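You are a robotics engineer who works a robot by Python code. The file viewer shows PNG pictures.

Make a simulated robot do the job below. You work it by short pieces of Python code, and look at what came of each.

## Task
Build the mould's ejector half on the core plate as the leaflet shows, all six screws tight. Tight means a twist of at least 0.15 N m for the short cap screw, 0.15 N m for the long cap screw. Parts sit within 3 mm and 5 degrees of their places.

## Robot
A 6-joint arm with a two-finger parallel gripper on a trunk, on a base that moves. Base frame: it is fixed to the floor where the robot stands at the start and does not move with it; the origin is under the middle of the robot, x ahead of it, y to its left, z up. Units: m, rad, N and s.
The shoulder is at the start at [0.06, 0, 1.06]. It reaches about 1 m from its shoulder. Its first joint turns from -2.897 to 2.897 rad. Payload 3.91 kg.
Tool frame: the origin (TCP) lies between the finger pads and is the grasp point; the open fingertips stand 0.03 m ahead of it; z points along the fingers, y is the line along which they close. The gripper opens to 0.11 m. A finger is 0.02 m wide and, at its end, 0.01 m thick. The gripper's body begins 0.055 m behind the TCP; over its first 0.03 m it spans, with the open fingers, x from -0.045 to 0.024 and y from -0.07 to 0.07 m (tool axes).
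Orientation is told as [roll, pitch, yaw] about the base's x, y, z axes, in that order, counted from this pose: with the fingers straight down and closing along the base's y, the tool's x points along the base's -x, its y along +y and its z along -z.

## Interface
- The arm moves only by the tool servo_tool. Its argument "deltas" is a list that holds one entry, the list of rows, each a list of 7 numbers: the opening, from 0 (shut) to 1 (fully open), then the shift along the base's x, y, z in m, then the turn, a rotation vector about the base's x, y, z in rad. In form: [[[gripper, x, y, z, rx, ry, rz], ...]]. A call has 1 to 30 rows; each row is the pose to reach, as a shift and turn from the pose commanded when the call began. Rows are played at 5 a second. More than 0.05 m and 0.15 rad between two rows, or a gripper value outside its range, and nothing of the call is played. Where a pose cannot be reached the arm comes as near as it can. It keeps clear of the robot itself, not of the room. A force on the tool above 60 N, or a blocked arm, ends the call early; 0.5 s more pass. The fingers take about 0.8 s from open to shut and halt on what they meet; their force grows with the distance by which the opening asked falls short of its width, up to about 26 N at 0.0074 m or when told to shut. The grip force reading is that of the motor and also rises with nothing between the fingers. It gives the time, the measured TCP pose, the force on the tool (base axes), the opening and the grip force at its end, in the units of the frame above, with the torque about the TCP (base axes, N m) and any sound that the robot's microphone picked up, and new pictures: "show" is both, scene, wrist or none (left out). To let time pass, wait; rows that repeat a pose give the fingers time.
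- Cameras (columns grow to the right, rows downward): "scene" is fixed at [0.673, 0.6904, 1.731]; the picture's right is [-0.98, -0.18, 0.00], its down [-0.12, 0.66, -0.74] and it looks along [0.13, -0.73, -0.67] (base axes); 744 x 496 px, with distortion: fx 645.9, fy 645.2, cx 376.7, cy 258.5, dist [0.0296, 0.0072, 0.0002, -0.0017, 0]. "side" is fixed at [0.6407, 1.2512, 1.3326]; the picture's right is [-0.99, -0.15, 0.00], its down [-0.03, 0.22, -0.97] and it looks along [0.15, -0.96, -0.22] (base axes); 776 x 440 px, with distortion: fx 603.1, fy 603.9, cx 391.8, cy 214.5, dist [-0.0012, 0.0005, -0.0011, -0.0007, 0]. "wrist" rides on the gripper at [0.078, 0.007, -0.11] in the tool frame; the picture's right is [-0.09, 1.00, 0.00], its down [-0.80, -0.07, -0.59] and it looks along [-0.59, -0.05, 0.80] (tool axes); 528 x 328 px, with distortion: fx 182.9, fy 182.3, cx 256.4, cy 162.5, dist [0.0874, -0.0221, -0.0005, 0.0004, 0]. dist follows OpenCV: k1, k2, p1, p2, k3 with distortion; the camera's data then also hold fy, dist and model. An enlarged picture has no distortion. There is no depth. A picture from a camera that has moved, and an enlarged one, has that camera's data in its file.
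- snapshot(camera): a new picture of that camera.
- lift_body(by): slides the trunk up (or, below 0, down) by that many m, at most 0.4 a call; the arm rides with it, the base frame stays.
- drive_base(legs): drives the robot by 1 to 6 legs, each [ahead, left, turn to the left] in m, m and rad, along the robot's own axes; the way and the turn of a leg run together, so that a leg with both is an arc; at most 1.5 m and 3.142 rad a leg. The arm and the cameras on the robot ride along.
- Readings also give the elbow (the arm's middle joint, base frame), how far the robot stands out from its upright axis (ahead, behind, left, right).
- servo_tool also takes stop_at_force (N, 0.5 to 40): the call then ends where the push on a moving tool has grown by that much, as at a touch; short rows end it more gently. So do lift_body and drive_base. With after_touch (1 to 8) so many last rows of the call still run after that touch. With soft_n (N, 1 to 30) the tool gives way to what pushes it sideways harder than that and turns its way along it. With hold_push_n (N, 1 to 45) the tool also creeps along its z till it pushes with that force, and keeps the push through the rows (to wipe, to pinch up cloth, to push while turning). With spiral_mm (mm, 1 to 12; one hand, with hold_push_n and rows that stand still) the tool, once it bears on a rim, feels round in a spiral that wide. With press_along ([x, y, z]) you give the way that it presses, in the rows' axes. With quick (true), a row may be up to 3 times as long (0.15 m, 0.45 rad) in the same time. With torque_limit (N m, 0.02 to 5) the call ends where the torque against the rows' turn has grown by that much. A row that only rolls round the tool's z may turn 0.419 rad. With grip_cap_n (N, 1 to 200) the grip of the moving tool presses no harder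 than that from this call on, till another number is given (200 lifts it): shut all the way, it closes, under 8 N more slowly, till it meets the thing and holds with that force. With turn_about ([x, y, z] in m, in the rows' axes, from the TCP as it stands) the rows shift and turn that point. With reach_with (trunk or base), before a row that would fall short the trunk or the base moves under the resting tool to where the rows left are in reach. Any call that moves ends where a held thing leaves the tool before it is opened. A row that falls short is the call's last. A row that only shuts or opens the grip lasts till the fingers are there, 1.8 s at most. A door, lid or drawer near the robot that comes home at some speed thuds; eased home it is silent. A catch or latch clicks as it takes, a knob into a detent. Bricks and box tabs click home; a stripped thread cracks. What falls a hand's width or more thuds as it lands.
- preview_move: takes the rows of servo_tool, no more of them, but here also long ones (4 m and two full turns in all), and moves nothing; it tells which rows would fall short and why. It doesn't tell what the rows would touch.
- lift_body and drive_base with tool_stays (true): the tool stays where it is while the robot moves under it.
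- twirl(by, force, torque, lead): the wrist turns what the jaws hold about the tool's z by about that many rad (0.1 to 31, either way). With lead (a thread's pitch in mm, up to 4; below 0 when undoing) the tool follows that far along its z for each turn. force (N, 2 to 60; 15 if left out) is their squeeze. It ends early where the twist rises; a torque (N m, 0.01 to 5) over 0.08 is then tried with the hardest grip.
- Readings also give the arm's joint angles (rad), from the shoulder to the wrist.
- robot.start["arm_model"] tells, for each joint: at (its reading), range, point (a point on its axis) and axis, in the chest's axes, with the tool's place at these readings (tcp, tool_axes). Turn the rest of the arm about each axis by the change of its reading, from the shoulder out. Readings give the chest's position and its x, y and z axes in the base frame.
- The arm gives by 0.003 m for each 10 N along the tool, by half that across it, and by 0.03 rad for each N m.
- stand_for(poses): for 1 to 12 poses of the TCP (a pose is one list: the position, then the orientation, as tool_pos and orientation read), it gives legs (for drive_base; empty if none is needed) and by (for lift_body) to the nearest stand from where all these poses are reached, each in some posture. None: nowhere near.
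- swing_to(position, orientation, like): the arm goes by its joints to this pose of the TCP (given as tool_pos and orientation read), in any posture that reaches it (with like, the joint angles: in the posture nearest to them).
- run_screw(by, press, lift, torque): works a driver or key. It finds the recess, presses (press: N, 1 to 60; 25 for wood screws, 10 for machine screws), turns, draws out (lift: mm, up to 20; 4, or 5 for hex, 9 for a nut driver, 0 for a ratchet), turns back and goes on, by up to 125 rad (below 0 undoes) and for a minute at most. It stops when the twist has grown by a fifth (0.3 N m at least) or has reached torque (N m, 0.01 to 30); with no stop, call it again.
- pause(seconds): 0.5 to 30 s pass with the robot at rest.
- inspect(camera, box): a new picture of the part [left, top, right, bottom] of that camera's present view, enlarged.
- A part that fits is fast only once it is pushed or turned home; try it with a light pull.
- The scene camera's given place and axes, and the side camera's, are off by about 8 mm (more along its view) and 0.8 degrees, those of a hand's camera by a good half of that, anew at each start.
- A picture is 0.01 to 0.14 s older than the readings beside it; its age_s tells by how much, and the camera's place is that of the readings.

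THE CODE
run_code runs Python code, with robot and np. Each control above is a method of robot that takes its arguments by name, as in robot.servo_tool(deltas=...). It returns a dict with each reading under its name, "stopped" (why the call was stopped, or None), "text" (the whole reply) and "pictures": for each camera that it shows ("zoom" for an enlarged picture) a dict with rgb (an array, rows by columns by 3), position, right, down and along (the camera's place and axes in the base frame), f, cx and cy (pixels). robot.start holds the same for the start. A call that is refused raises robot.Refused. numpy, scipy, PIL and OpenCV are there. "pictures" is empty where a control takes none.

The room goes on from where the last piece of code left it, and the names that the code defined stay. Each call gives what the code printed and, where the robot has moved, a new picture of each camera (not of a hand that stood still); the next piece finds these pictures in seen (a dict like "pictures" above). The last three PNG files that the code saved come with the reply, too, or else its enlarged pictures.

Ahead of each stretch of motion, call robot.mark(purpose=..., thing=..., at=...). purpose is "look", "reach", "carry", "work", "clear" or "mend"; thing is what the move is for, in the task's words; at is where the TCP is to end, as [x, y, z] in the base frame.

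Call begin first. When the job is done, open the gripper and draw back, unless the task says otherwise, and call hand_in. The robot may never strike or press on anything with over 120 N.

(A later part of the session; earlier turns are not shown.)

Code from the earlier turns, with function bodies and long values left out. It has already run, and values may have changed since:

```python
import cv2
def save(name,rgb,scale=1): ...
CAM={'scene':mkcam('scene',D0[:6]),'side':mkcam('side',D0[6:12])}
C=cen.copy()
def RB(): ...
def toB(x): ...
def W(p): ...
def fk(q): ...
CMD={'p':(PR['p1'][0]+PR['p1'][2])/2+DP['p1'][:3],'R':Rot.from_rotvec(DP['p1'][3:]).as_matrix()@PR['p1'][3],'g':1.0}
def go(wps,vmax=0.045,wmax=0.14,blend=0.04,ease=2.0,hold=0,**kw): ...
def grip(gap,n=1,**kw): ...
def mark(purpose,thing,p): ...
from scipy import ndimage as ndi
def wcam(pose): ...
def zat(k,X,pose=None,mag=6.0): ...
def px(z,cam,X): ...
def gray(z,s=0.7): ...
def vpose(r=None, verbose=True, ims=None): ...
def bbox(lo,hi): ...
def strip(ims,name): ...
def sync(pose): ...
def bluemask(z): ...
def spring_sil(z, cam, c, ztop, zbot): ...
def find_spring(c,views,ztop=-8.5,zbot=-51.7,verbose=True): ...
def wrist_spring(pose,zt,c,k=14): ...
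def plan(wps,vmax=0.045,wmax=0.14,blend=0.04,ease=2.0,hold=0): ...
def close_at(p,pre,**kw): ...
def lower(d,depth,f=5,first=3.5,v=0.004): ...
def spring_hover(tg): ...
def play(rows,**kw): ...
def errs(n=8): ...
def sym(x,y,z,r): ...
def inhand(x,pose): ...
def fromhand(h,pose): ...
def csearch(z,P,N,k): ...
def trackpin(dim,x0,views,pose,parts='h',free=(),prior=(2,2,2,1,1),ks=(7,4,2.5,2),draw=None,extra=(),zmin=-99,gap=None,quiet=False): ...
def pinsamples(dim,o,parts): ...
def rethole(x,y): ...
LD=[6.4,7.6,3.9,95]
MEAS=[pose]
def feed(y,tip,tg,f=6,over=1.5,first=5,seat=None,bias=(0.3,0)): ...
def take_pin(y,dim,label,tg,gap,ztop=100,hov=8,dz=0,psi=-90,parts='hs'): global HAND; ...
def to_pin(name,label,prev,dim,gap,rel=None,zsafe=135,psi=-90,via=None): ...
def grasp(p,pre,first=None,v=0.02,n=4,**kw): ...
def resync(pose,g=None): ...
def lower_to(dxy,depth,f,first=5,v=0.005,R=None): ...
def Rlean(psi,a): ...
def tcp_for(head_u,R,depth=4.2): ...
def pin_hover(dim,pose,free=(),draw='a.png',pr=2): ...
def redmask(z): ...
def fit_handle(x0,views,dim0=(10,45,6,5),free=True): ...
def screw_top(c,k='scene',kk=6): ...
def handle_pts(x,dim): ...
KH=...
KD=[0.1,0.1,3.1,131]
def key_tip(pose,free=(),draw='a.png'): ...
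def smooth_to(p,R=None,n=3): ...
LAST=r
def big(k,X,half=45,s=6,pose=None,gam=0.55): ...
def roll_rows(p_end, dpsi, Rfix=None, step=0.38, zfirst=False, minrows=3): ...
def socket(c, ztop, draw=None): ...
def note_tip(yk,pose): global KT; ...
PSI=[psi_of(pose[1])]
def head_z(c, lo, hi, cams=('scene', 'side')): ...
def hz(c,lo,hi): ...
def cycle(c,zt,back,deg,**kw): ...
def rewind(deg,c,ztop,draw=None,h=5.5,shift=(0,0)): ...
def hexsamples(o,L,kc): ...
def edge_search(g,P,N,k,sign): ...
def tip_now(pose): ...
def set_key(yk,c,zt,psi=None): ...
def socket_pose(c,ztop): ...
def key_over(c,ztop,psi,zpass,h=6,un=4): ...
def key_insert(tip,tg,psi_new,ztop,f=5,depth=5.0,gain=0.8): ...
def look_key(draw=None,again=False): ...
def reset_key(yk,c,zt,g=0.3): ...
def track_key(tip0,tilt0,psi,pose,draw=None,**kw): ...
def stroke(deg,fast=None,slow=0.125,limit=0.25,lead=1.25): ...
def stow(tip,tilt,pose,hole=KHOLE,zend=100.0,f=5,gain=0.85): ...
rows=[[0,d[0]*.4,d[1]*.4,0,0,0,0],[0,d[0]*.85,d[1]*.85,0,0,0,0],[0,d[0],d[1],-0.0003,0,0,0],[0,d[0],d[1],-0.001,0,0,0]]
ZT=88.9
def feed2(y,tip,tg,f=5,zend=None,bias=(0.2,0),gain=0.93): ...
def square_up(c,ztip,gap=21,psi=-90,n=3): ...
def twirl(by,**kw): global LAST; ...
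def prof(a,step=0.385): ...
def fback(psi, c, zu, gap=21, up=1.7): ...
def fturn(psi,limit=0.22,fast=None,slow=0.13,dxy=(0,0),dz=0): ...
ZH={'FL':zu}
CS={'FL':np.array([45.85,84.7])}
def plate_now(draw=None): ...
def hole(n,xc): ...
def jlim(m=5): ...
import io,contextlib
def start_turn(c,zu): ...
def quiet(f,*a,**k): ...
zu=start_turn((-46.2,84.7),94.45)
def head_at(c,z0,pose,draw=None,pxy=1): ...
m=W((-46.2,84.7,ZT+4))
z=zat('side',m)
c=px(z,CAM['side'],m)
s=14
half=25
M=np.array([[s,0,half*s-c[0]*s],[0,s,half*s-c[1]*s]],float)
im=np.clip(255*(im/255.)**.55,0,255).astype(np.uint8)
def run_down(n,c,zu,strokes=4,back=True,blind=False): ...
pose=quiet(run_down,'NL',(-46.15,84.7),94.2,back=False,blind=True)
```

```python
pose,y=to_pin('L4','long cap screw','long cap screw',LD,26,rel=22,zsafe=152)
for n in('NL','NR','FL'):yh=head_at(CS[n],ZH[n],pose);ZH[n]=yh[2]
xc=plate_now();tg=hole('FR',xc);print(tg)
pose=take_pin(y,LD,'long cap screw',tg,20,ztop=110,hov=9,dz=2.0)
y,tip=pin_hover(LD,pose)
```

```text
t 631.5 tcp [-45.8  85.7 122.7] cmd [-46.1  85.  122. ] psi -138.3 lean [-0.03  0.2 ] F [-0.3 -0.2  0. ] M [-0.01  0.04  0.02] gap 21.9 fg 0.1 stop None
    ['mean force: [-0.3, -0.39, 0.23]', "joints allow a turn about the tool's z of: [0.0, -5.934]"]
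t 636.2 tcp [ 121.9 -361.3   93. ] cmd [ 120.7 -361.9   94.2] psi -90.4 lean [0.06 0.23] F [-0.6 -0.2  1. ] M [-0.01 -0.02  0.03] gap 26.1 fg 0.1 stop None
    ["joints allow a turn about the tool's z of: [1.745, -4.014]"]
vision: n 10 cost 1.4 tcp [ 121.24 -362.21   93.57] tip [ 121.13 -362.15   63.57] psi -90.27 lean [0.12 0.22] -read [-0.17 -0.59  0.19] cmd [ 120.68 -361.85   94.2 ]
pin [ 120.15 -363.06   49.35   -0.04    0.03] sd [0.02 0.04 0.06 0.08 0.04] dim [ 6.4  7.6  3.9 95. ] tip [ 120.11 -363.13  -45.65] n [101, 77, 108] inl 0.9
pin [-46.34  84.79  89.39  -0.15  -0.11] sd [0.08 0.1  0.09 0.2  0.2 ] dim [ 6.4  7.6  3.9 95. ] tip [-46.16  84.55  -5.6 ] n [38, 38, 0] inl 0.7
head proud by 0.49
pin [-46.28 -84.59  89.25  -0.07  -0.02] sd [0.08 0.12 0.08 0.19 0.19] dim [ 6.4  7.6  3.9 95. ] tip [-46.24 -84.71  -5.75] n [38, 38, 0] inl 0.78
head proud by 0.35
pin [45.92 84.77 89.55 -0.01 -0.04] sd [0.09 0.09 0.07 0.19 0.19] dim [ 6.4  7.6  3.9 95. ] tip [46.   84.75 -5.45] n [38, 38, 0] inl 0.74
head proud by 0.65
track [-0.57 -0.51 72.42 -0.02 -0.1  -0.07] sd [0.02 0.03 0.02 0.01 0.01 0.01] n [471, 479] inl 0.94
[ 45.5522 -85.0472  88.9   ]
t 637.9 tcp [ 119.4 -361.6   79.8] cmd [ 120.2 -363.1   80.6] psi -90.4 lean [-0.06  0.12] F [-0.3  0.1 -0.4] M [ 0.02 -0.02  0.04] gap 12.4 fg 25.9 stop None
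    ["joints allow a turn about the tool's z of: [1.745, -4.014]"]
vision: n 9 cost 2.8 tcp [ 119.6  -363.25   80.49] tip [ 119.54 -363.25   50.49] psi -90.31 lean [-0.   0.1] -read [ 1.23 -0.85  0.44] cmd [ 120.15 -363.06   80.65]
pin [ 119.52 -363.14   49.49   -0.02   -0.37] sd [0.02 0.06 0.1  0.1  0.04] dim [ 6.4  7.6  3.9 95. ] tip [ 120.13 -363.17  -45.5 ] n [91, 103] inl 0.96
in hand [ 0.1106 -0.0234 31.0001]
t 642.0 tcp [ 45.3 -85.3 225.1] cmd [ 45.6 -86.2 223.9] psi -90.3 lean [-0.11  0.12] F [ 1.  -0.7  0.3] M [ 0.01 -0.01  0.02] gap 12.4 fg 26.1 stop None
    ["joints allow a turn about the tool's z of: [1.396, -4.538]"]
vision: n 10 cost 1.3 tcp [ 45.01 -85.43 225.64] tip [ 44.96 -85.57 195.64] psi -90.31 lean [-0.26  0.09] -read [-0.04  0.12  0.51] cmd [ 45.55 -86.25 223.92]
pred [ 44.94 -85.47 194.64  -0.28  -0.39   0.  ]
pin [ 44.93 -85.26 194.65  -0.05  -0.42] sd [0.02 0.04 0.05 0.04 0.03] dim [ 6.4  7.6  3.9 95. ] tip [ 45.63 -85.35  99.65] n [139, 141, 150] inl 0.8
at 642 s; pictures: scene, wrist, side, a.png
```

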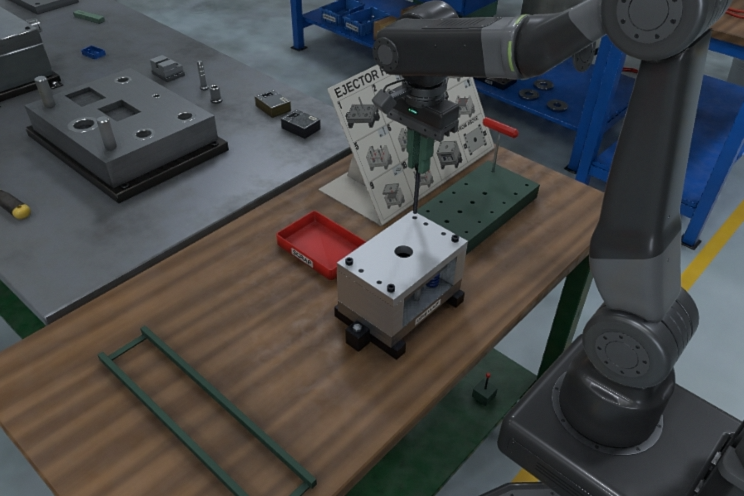

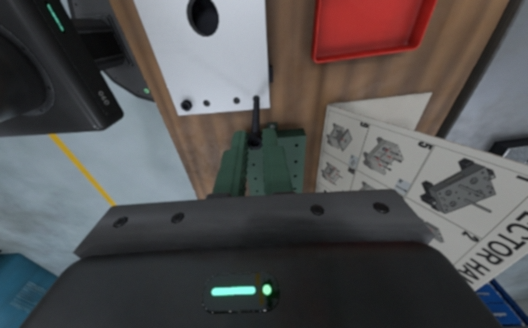

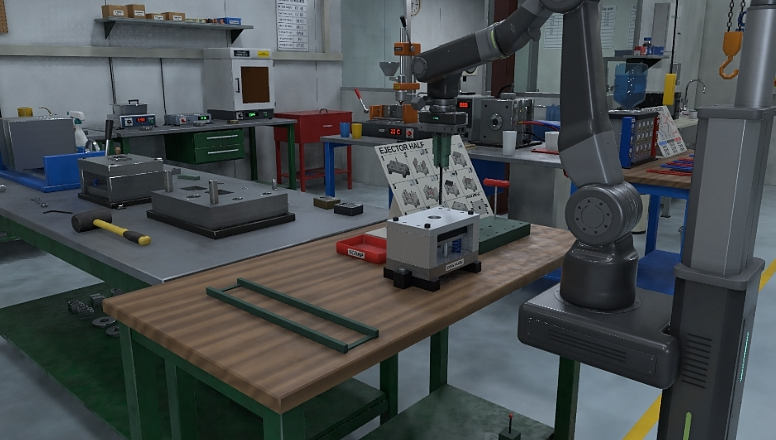

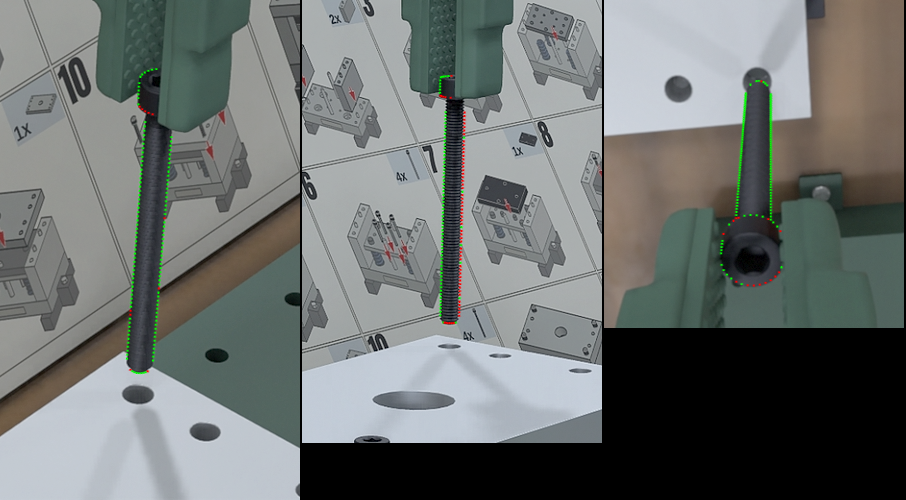

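```python
y2=y.copy();y2[3:5]*=0.7
pose,rem=feed2(y2,tip,tg,bias=(0.1,0),gain=0.88,zend=ZT+4)
strip([big('scene',W(tg+[0,0,6]),half=70,s=4),big('side',W(tg+[0,0,6]),half=70,s=4)],'b.png');print(LAST['joint angles'])
```

```text
t 647.3 tcp [ 46.1 -83.9 125.1] cmd [ 46.1 -83.9 125.1] psi -90.4 lean [-0.11  0.29] F [-2.4 -0.5 -1.4] M [ 0.03  0.02 -0.01] gap 12.4 fg 25.8 stop stopped in row 23: the force on the tool changed by as much as was asked; the commanded pose now lies on the row's line, as far along as the tool got
    ["joints allow a turn about the tool's z of: [1.396, -4.538]", "stopped in row 23: the force on the tool changed by as much as was asked; the commanded pose now lies on the row's line, as far along as the tool got"]
vision: n 9 cost 1.4 tcp [ 45.95 -85.09 125.81] tip [ 45.79 -85.22  95.81] psi -90.26 lean [-0.26  0.31] -read [-0.01 -0.52  0.41] cmd [ 46.05 -83.86 125.14]
head underside [ 45.76 -85.12  94.81] above plate 5.91
[-0.047, 0.476, 0.0, 1.649, -0.002, 1.021, 1.618]
at 647 s; pictures: scene, wrist, side, b.png
```

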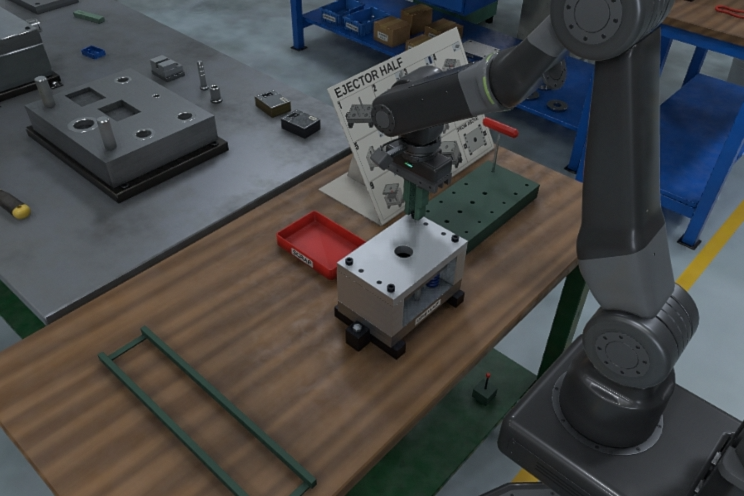

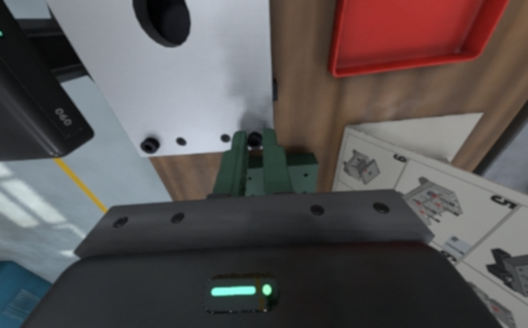

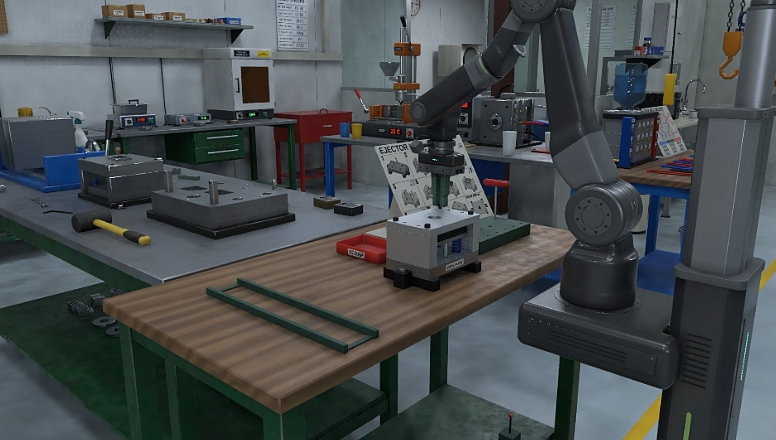

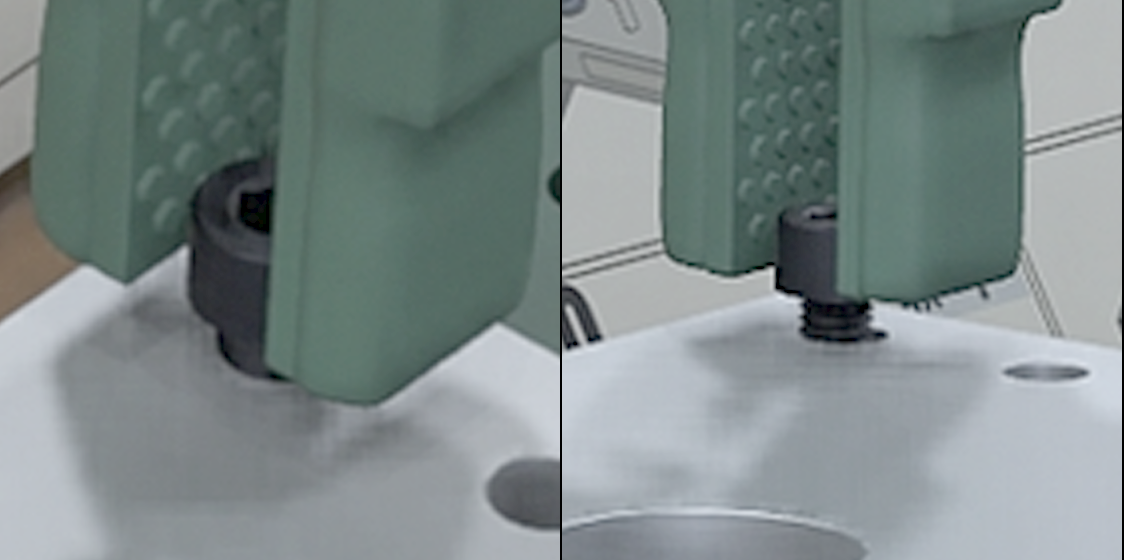

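```python
PSI[0]=-90.0;mark('work','long cap screw',(45.9,-84.7,ZT+32.5))
zu=start_turn((45.9,-84.7),94.45)
pose=quiet(run_down,'FR',(45.9,-84.7),zu)
```

```text
t 649.9 tcp [ 45.6 -83.8 125. ] cmd [ 45.9 -84.9 125.5] psi -164.8 lean [0.45 0.54] F [-3.7  5.1 -0.5] M [0.08 0.08 0.01] gap 12.4 fg 26.1 stop None
    ["joints allow a turn about the tool's z of: [0.0, -5.934]"]
vision: n 1 cost 0.1 tcp [ 45.01 -84.57 125.61] tip [ 44.75 -84.36  95.61] psi -164.83 lean [0.4  0.51] -read [ 0.13  0.11 -0.07] cmd [ 45.92 -84.86 125.55]
range -165 169
t 655.1 tcp [ 46.2 -85.9 125. ] cmd [ 45.9 -84.7 125.9] psi 168.6 lean [-0.01  0.24] F [-0.  -0.5  0.4] M [ 0.02 -0.03 -0.01] gap 21.1 fg 0.0 stop Non
head proud by 5.18
expected 5.29
t 655.9 tcp [ 46.9 -84.  126.3] cmd [ 45.9 -85.6 125.8] psi 168.6 lean [0.1  0.21] F [ 0.7  2.6 -0.3] M [ 0.05 -0.02 -0.03] gap 11.6 fg 26.0 stop None
t 659.7 tcp [ 47.9 -82.7 125.9] cmd [ 45.9 -85.6 124.6] psi -165.7 lean [0.43 0.41] F [-1.1  4.7 -0.6] M [0.18 0.02 0.02] gap 11.6 fg 25.8 stop None
turned 334.0
t 664.9 tcp [ 47.7 -85.  124.6] cmd [ 45.8 -84.7 124.7] psi 168.8 lean [0.01 0.35] F [ 0.2  0.4 -0.5] M [-0.01  0.02  0.  ] gap 20.8 fg 0.1 stop None
head proud by 4.07
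expected 4.1
t 665.6 tcp [ 47.  -84.4 123.7] cmd [ 46.6 -85.2 124.6] psi 168.8 lean [0.12 0.33] F [ 0.2  2.3 -0.5] M [ 0.06 -0.01  0.05] gap 12.3 fg 25.9 stop None
t 669.6 tcp [ 46.7 -83.1 122.3] cmd [ 46.6 -85.2 123.5] psi -165.9 lean [0.29 0.25] F [1.3 3.2 0.2] M [ 0.12 -0.03  0.03] gap 12.4 fg 26.5 stop None
turned 334.0
t 674.2 tcp [ 47.  -85.3 122.7] cmd [ 45.8 -84.6 123.9] psi 168.7 lean [-0.09  0.13] F [-0.8 -0.6  0. ] M [-0.   -0.04  0.  ] gap 21.0 fg 0.0 stop Non
head proud by 2.95
expected 2.94
t 674.9 tcp [ 46.9 -84.7 123.2] cmd [ 46.1 -85.9 123.9] psi 168.8 lean [0.34 0.23] F [0.1 4.7 0.8] M [ 0.05 -0.02  0.04] gap 11.9 fg 26.2 stop None
t 678.7 tcp [ 47.1 -83.9 121.6] cmd [ 46.1 -85.9 122.8] psi -165.5 lean [ 0.39 -0.14] F [1.3 3.2 1.7] M [ 0.13 -0.02  0.01] gap 11.8 fg 26.1 stop None
turned 334.0
t 683.0 tcp [ 45.2 -85.3 121.7] cmd [ 45.8 -84.5 122.8] psi 168.6 lean [0.29 0.29] F [-0.1  0.1  0.2] M [-0.01  0.   -0.04] gap 20.6 fg 0.0 stop None
head proud by 1.95
expected 1.78
t 683.7 tcp [ 46.4 -84.  121.8] cmd [ 45.6 -85.9 122.6] psi 168.6 lean [-0.06  0.01] F [0.3 3.  0.6] M [ 0.02 -0.01  0.02] gap 12.1 fg 26.1 stop None
t 687.5 tcp [ 45.4 -84.5 121.1] cmd [ 45.6 -85.9 121.5] psi -165.1 lean [0.52 0.26] F [ 0.4  2.7 -0.8] M [ 0.04 -0.05  0.08] gap 12.0 fg 26.0 stop Non
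turned 334.0
proud now 0.66
at 687 s; pictures: scene, wrist, side, a.png
```

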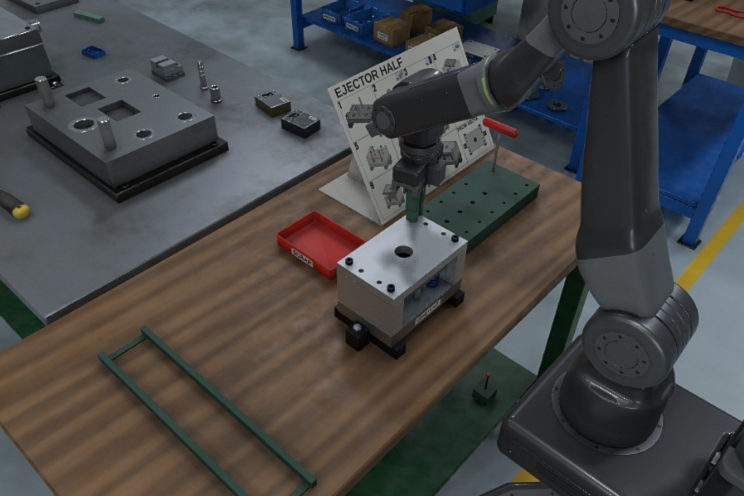

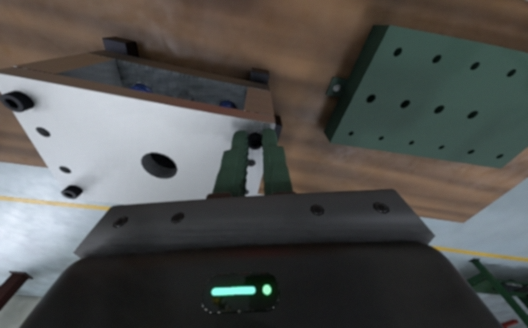

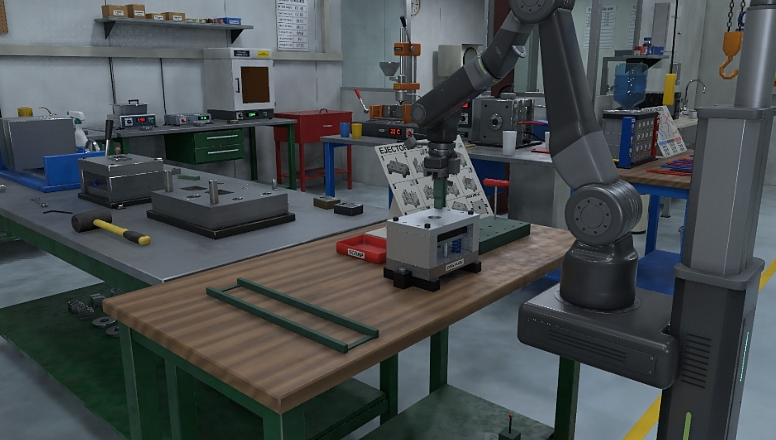

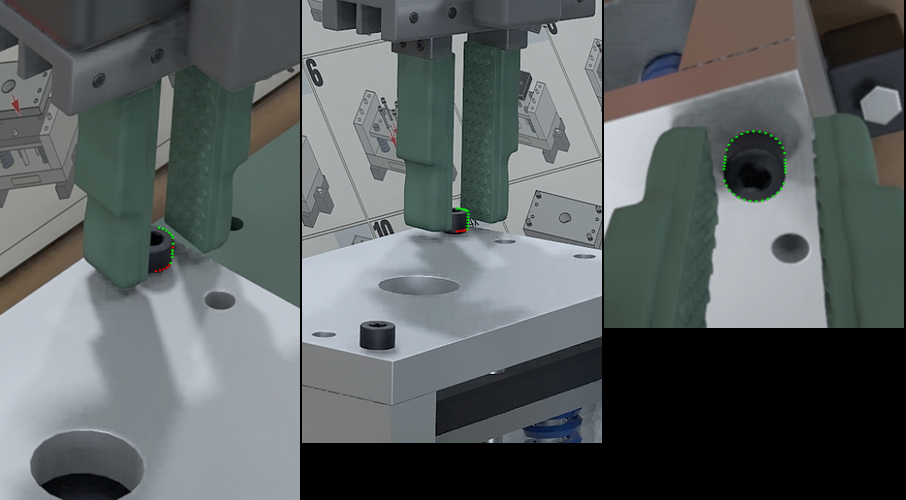

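```python
lo,hi=jlim();c=CS['FR'];zu=ZH['FR']
pose=fback(hi,c,zu,up=2.2);yh=head_at(c,zu,pose,'a.png')
e=(c-toB(pose[0]+pose[1]@[0,0,0.027])[:2]);print('off',e)
pose,t=fturn(lo,limit=0.25,fast=150,slow=0.14,dxy=0.6*e)
print(LAST['text'])
```

```text
t 692.0 tcp [ 44.8 -85.1 122.4] cmd [ 45.8 -84.5 121.8] psi 168.4 lean [ 0.46 -0.04] F [ 0.6 -0.1 -1.2] M [-0.02 -0.    0.  ] gap 20.9 fg 0.1 stop None
    ["joints allow a turn about the tool's z of: [5.76, 0.0]"]
vision: n 4 cost 0.7 tcp [ 45.25 -85.1  122.77] tip [ 45.24 -84.93  92.77] psi 168.38 lean [0.34 0.02] -read [0.54 0.14 0.15] cmd [ 45.78 -84.52 121.76]
pin [ 45.77 -84.6   89.42  -0.08  -0.11] sd [0.04 0.03 0.05 0.19 0.2 ] dim [ 6.4  7.6  3.9 95. ] tip [ 45.95 -84.74  -5.58] n [19, 20, 38] inl 0.92
head proud by 0.52
off [0.5438 0.425 ]
t 692.7 tcp [ 45.8 -83.6 123. ] cmd [ 45.7 -84.7 122.5] psi 168.4 lean [0.48 0.08] F [0.3 2.  0.2] M [ 0.01 -0.02  0.02] gap 11.8 fg 25.7 stop None
    ["joints allow a turn about the tool's z of: [5.76, 0.0]"]
t 701.1 tcp [ 46.1 -83.9 122.6] cmd [ 45.7 -84.7 121.3] psi -158.2 lean [-0.03  0.23] F [-0.5  0.   4.7] M [-0.   -0.01  0.02] gap 10.9 fg 26.5 stop None
    ["joints allow a turn about the tool's z of: [0.175, -5.76]"]
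turned 326.5
vision: n 0 cost 0.0 tcp [ 46.19 -84.07 122.67] tip [ 46.   -84.18  92.67] psi -158.38 lean [-0.2   0.36] -read [0. 0. 0.] cmd [ 45.73 -84.67 121.33]
clock: 701.1
tool_pos: [0.7556, -0.2153, 1.0245]
orientation: [-0.001, -0.004, 2.961]
contact_force: [-0.4, 0.3, 4.7]
moment: [-0.01, -0.01, 0.02]
finger_gap: 0.0109
finger_force: 26.5
joint angles: [-0.049, 0.482, 0.0, 1.653, -0.002, 1.011, 2.805]
elbow: [0.5488, -0.0234, 1.4665]
joints allow a turn about the tool's z of: [0.175, -5.76]
trunk travel left (down, up): [-0.475, 0.065]
robot x, y, heading: [0.3607, 0.0894, -0.565]
stands out: [0.596, 0.28, 0.28, 0.28]
chest position: [0.3617, 0.0875, 1.0598]
chest axes: [[0.8432, -0.5377, -0.0006], [0.5377, 0.8432, 0.0], [0.0005, -0.0003, 1.0]]
at 701 s; pictures: scene, wrist, side, a.png
```

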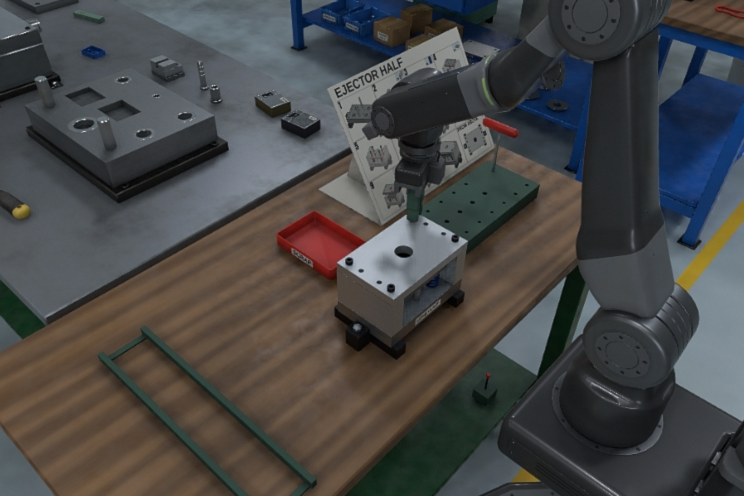

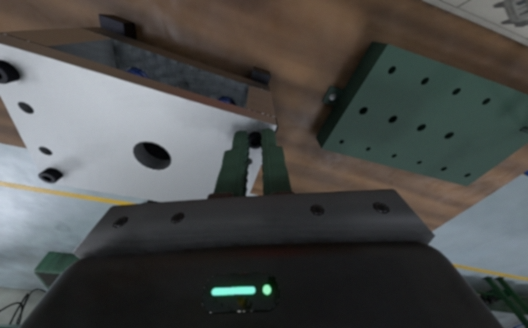

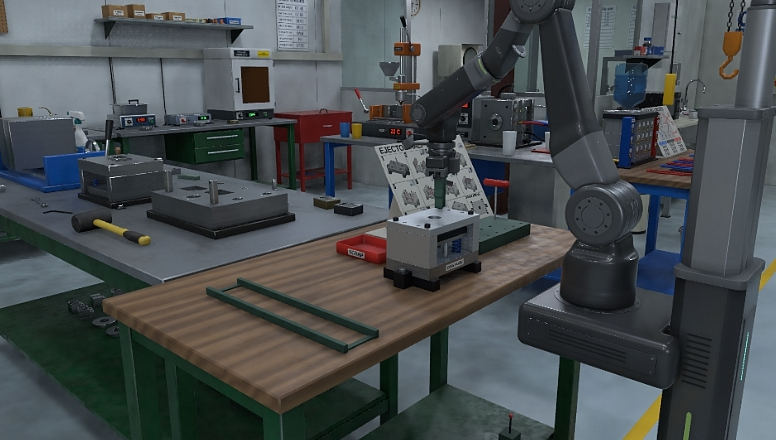

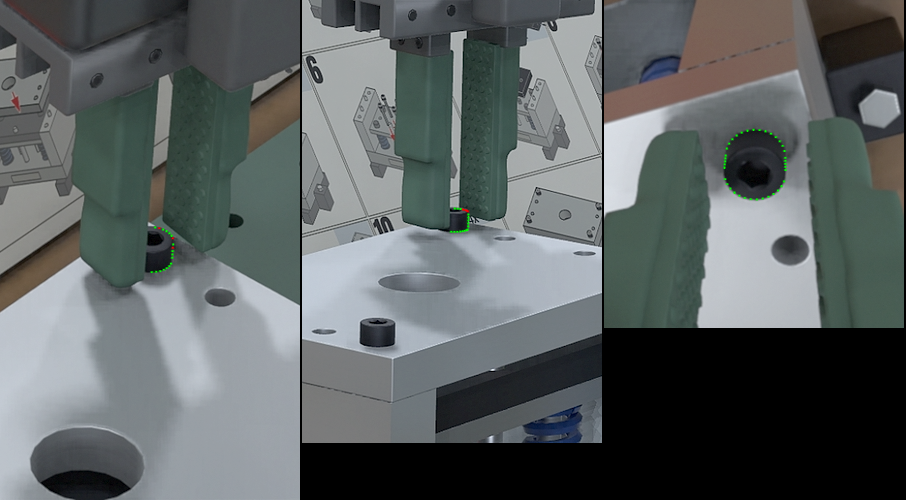

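```python
m=W((45.8,-84.6,ZT+5))
z=zat('wrist',m,pose,mag=6);im=np.clip(255*(z['rgb']/255.)**.45,0,255).astype(np.uint8)
strip([cv2.resize(im,None,fx=1.6,fy=1.6),big('side',m,half=45,s=6)],'a.png')
strip([big('scene',m,half=50,s=6),big('side',W((-46.3,84.8,ZT+4)),half=50,s=6)],'b.png')
for i in range(3):
    r=robot.snapshot(camera='side');print({k:v for k,v in r.items() if k in('moment','contact_force','clock')})
```

```text
{}
{}
{}
at 701 s; pictures: a.png, b.png
```

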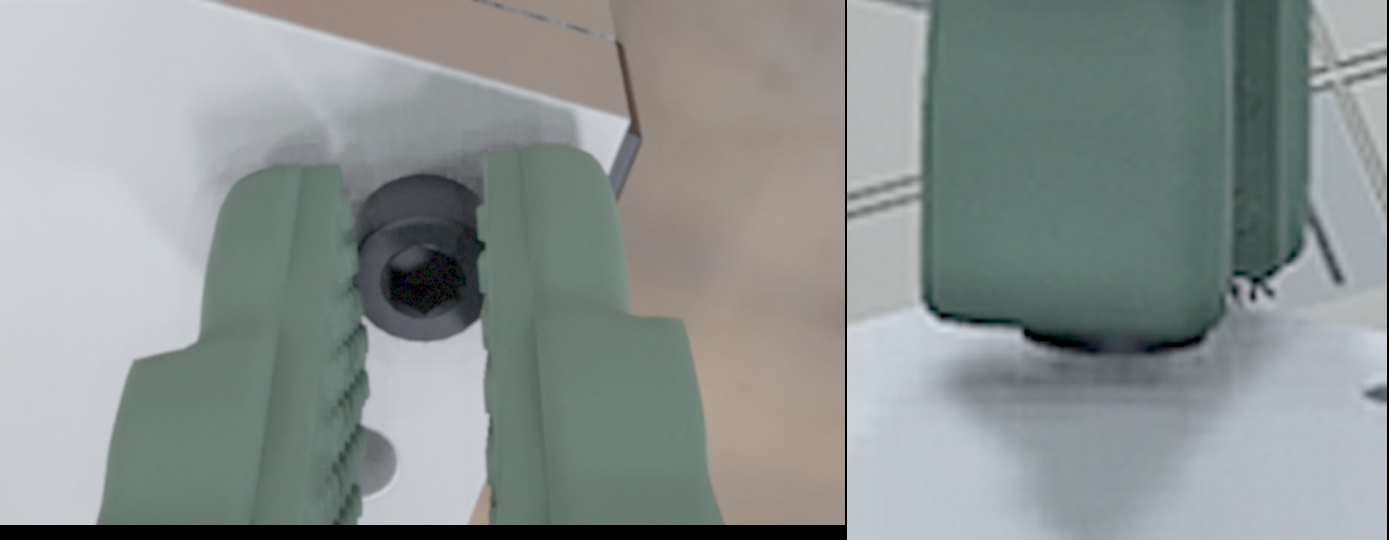

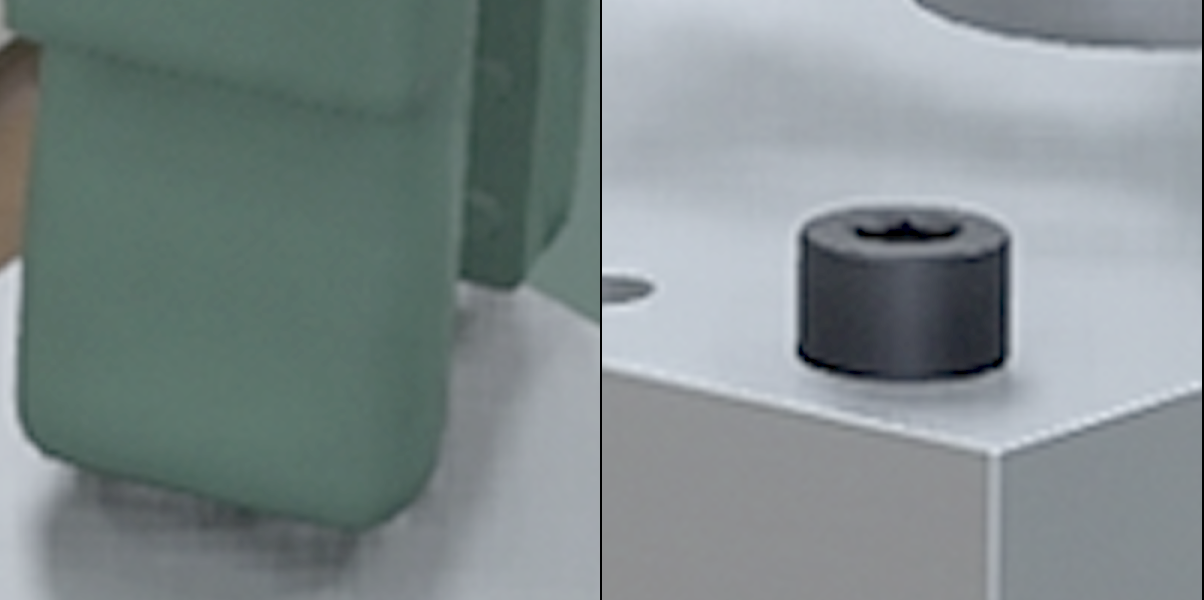

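```python
def under(c,zs,name=None,half=25,s=14):
    m=W((c[0],c[1],ZT+3));z=zat('side',m);cc=px(z,CAM['side'],m)
    M=np.array([[s,0,half*s-cc[0]*s],[0,s,half*s-cc[1]*s]],float);im=cv2.warpAffine(z['rgb'],M,(2*half*s,2*half*s),flags=cv2.INTER_CUBIC);im=np.clip(255*(im/255.)**.7,0,255).astype(np.uint8)
    for zz,col in zip(zs,((0,255,0),(255,0,0),(255,255,0))):
        for a in (px(z,CAM['side'],np.array([W((c[0]+6.4*np.cos(a),c[1]+6.4*np.sin(a),zz)) for a in np.radians(np.arange(20,220,10))]))-cc+half)*s:cv2.circle(im,(int(a[0]),int(a[1])),2,col,-1)
    return im
strip([under((45.8,-84.6),(88.9,88.2)),under((-46.28,-84.59),(88.9,88.2))],'a.png')
def hexang(c,zt,pose,ret=False):
    z=zat('wrist',W((c[0],c[1],zt)),pose,mag=6);cam=wcam(pose);g=gray(z,0.8)
    # rectified view of the head top, bench axes
    u=np.linspace(-8,8,321);X,Y=np.meshgrid(u,u);P=px(z,cam,C+np.c_[c[0]+X.ravel(),c[1]-Y.ravel(),0*X.ravel()+zt]@RB().T/1000)
    im=ndi.map_coordinates(g,[P[:,1],P[:,0]],order=3).reshape(X.shape);lo,hi=np.percentile(im[100:220,100:220],[1,99]);return np.clip((im-lo)/(hi-lo+1e-6)*200,0,255).astype(np.uint8)
im=hexang((45.8,-84.6),96.5,pose);save('b.png',np.dstack([im]*3),2)
yh=head_at((45.8,-84.6),88.7,pose,pxy=0.03)
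```

```text
pin [ 45.8  -84.57  89.29  -0.05  -0.01] sd [0.03 0.03 0.1  0.2  0.2 ] dim [ 6.4  7.6  3.9 95. ] tip [ 45.81 -84.65  -5.71] n [0, 0, 21] inl 0.57
head proud by 0.39
at 701 s; pictures: a.png, b.png
```

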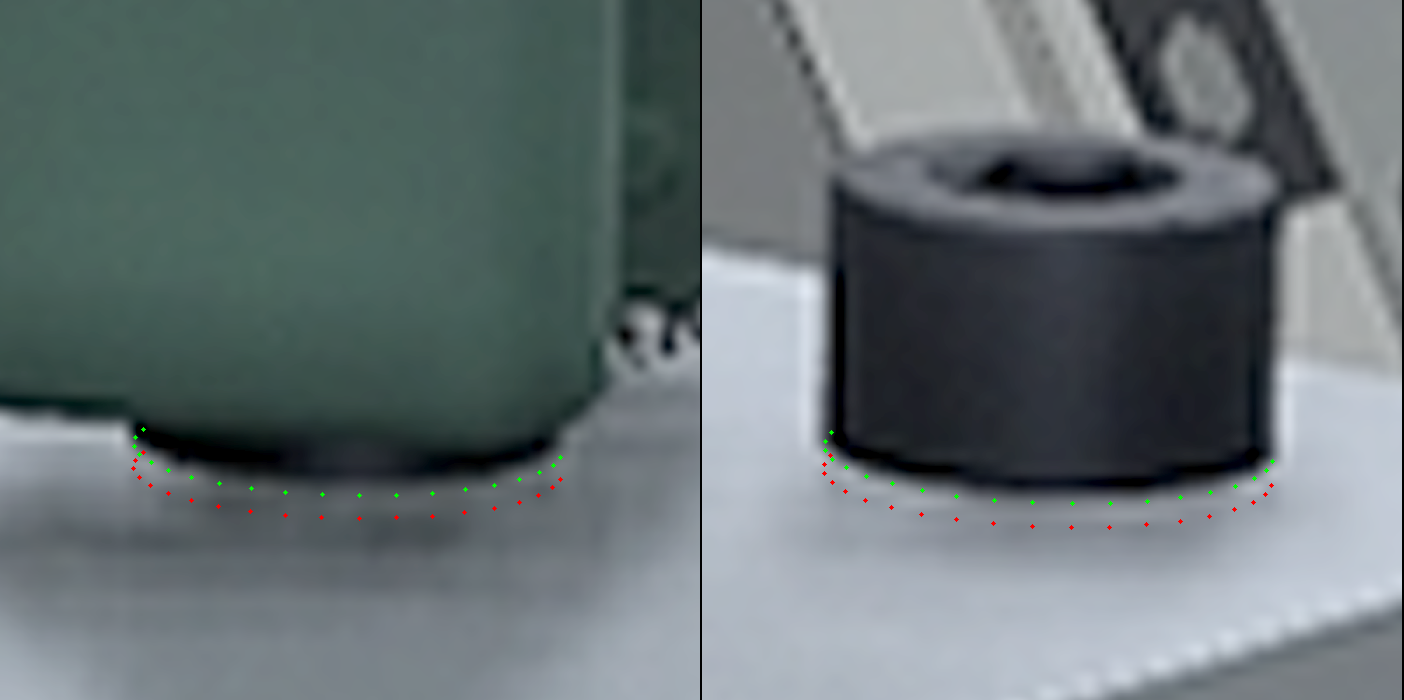

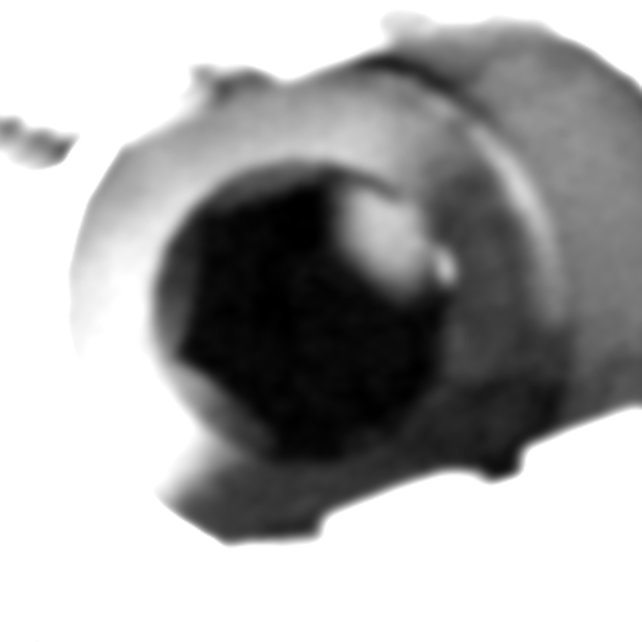

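```python
print(KH,KD)
m=W((105,-445.5,90));strip([zat('scene',m)['rgb'],zat('side',m)['rgb']],'a.png')
```

```text
[ 105.214  -445.7074   94.1932   -0.0507   -1.1779    0.1747    8.4199   45.1587    5.4724    2.6552] [0.1, 0.1, 3.1, 131.0]
at 701 s; pictures: a.png
```

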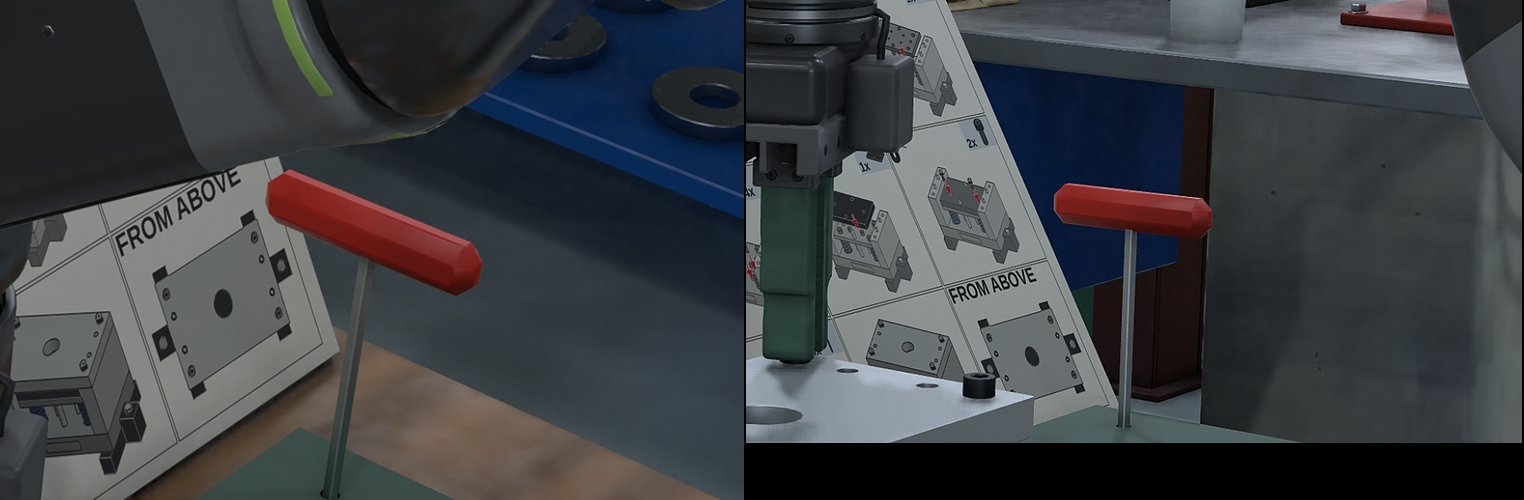

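```python
m=W((105,-445.5,94));KH2=fit_handle([105.2,-445.7,94.2,0,0,0],[(zat('scene',m),CAM['scene']),(zat('side',m),CAM['side'])],dim0=KH[6:],free=False)
yk=track_key(np.array([104.9,-445.5,-46.3]),(0,0),0,MEAS[0],prior=(.3,.3,.1,1,1),ks=(5,3,2),zmin=-15,L=125)
c=toB(CMD['p']);mark('clear','long cap screw',(c[0],c[1],155));grip(22)
g=np.array([KH2[0],KH2[1]+0.3,100.3]);mark('reach','hex key',g)
wp=[((c[0],c[1],160),None,22),((g[0],g[1]+0.8,165),0,36),((g[0],g[1]+0.8,141),0,36)]
rows=plan(wp,blend=[0.022,0.018],ease=2.5);print(len(rows));print(np.round([toB(CMD['p']+np.array(r[1:4])) for r in rows],0).tolist());assert len(rows)<=30 and np.linalg.norm(KH2[:2]-[105,-445.5])<3
play(rows);PSI[0]=0.0;pose,o=vpose();resync(pose)
strip([zat('scene',m)['rgb'],zat('side',m)['rgb']],'a.png')
```

```text
handle [ 107.66 -449.25   94.52    0.03   -0.29    0.28    8.42   45.16    5.47    2.66] rms 3.12
key tip [ 104.74 -445.51  -46.3    -0.9    -0.18] pred [ 104.9 -445.5  -46.3] inl 0.99
t 702.6 tcp [ 46.6 -83.8 122.6] cmd [ 46.1 -84.3 122.3] psi -158.4 lean [-0.05  0.6 ] F [ 0.1 -0.2  0.2] M [ 0.01 -0.01  0.  ] gap 21.9 fg 0.1 stop None
    ['mean force: [-0.72, 0.47, 0.51]', "joints allow a turn about the tool's z of: [0.175, -5.76]"]
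26
[[46.0, -84.0, 131.0], [46.0, -85.0, 145.0], [47.0, -91.0, 156.0], [49.0, -104.0, 160.0], [52.0, -122.0, 161.0], [56.0, -140.0, 161.0], [59.0, -158.0, 161.0], [62.0, -176.0, 161.0], [65.0, -194.0, 162.0], [68.0, -212.0, 162.0], [71.0, -230.0, 162.0], [74.0, -249.0, 162.0], [77.0, -267.0, 163.0], [80.0, -285.0, 163.0], [83.0, -303.0, 163.0], [86.0, -321.0, 163.0], [89.0, -339.0, 163.0], [92.0, -357.0, 164.0], [95.0, -375.0, 164.0], [98.0, -393.0, 164.0], [101.0, -411.0, 164.0], [104.0, -429.0, 165.0], [106.0, -441.0, 162.0], [107.0, -447.0, 155.0], [108.0, -448.0, 148.0], [108.0, -448.0, 141.0]]
Traceback (most recent call last):
  File "code134", line 6, in <module>
    rows=plan(wp,blend=[0.022,0.018],ease=2.5);print(len(rows));print(np.round([toB(CMD['p']+np.array(r[1:4])) for r in rows],0).tolist());assert len(rows)<=30 and np.linalg.norm(KH2[:2]-[105,-445.5])<3
                                                                                                                                                  ^^^^^^^^^^^^^^^^^^^^^^^^^^^^^^^^^^^^^^^^^^^^^^^^^^^^^^^^
AssertionError
at 703 s; pictures: scene, wrist, side, 1419_zoom.png, 1420_zoom.png, 1421_zoom.png
```

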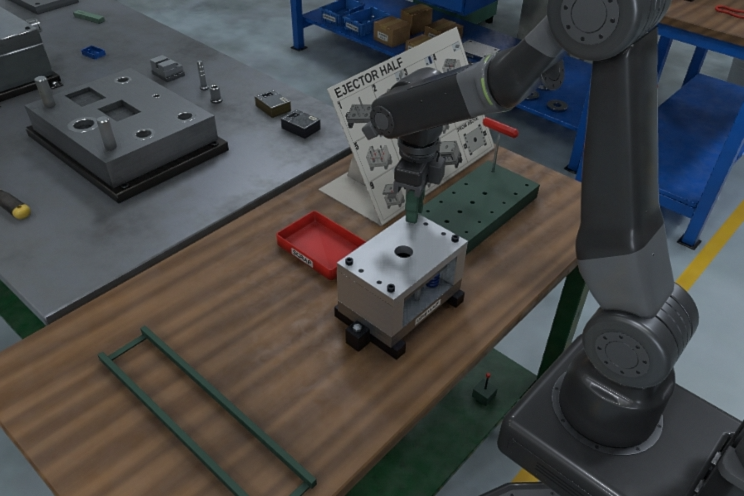

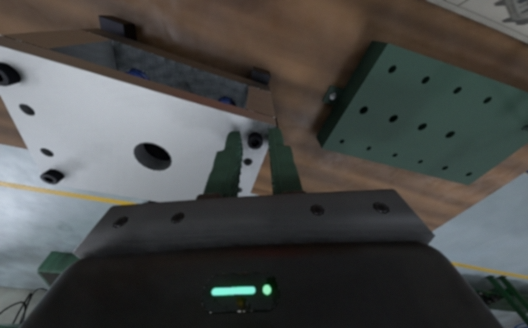

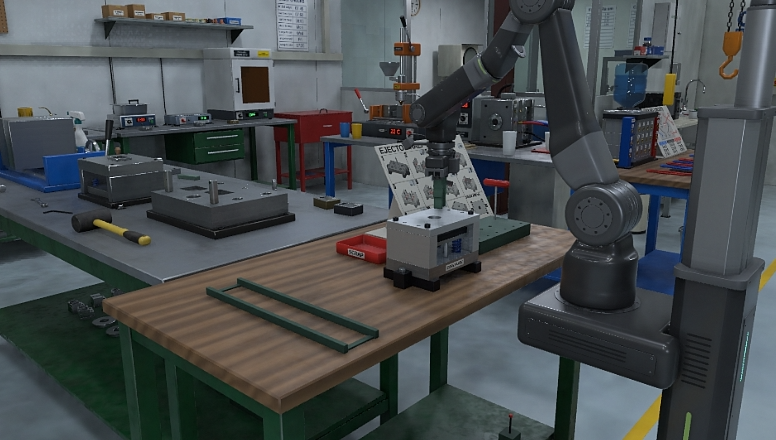

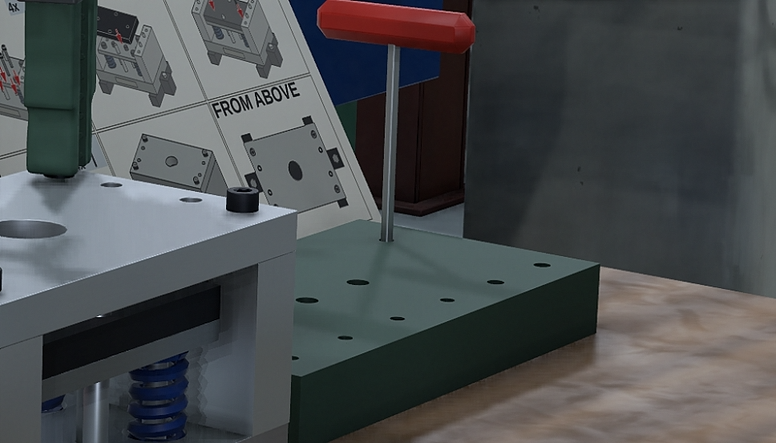

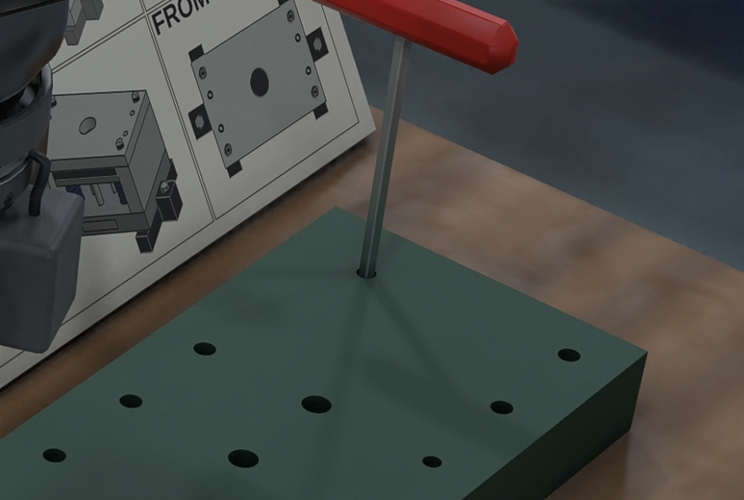

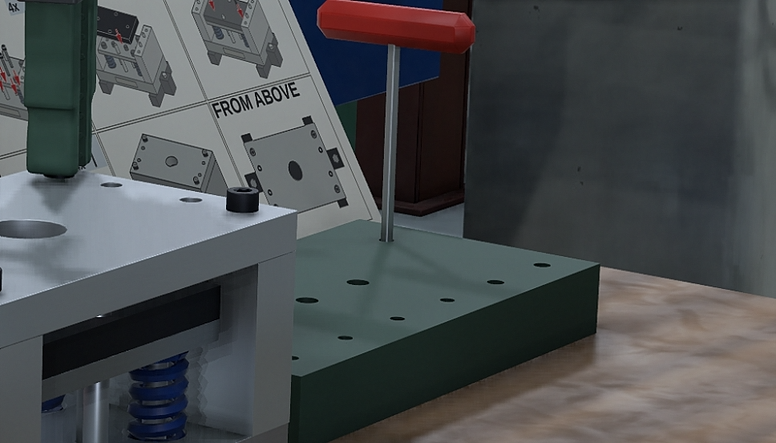

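```python
c=toB(CMD['p']);g=np.array([105.3,-445.8,100.3]);mark('reach','hex key',g)
wp=[((c[0],c[1],160),None,22),((g[0],g[1]+0.8,165),0,36),((g[0],g[1]+0.8,141),0,36)]
go(wp,blend=[0.022,0.018],ease=2.5);PSI[0]=0.0;pose,o=vpose();resync(pose)
zw=zat('wrist',m,pose,mag=2.0);z1=zat('scene',m);z2=zat('side',m)
ims=[]
for z,cam in((z1,CAM['scene']),(z2,CAM['side']),(zw,wcam(pose))):
    im=np.clip(255*(z['rgb']/255.)**.7,0,255).astype(np.uint8)
    for xx,col in((np.r_[105,-445.5,94.3,0,0,0],(0,255,0)),(KH2[:6],(255,255,0))):
        for a in px(z,cam,handle_pts(xx,KH[6:])):cv2.circle(im,(int(round(a[0])),int(round(a[1]))),1,col,-1)
    cc=px(z,cam,m).astype(int);im=np.pad(im,((200,200),(200,200),(0,0)))[cc[1]+200-130:cc[1]+200+130,cc[0]+200-130:cc[0]+200+130];ims.append(cv2.resize(im,None,fx=2,fy=2))
strip(ims,'a.png')
```

```text
t 708.7 tcp [ 104.3 -446.6  139.5] cmd [ 105.3 -445.   141. ] psi -0.3 lean [-0.23 -0.11] F [ 0.7 -0.2  0.3] M [ 0.01  0.02 -0.01] gap 35.7 fg 0.0 stop None
    ["joints allow a turn about the tool's z of: [3.491, -2.269]"]
vision: n 6 cost 1.8 tcp [ 104.71 -446.67  139.89] tip [ 104.75 -446.78  109.89] psi -0.33 lean [-0.22 -0.07] -read [ 0.14 -0.29  0.29] cmd [ 105.3 -445.   141. ]
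at 709 s; pictures: scene, wrist, side, a.png
```

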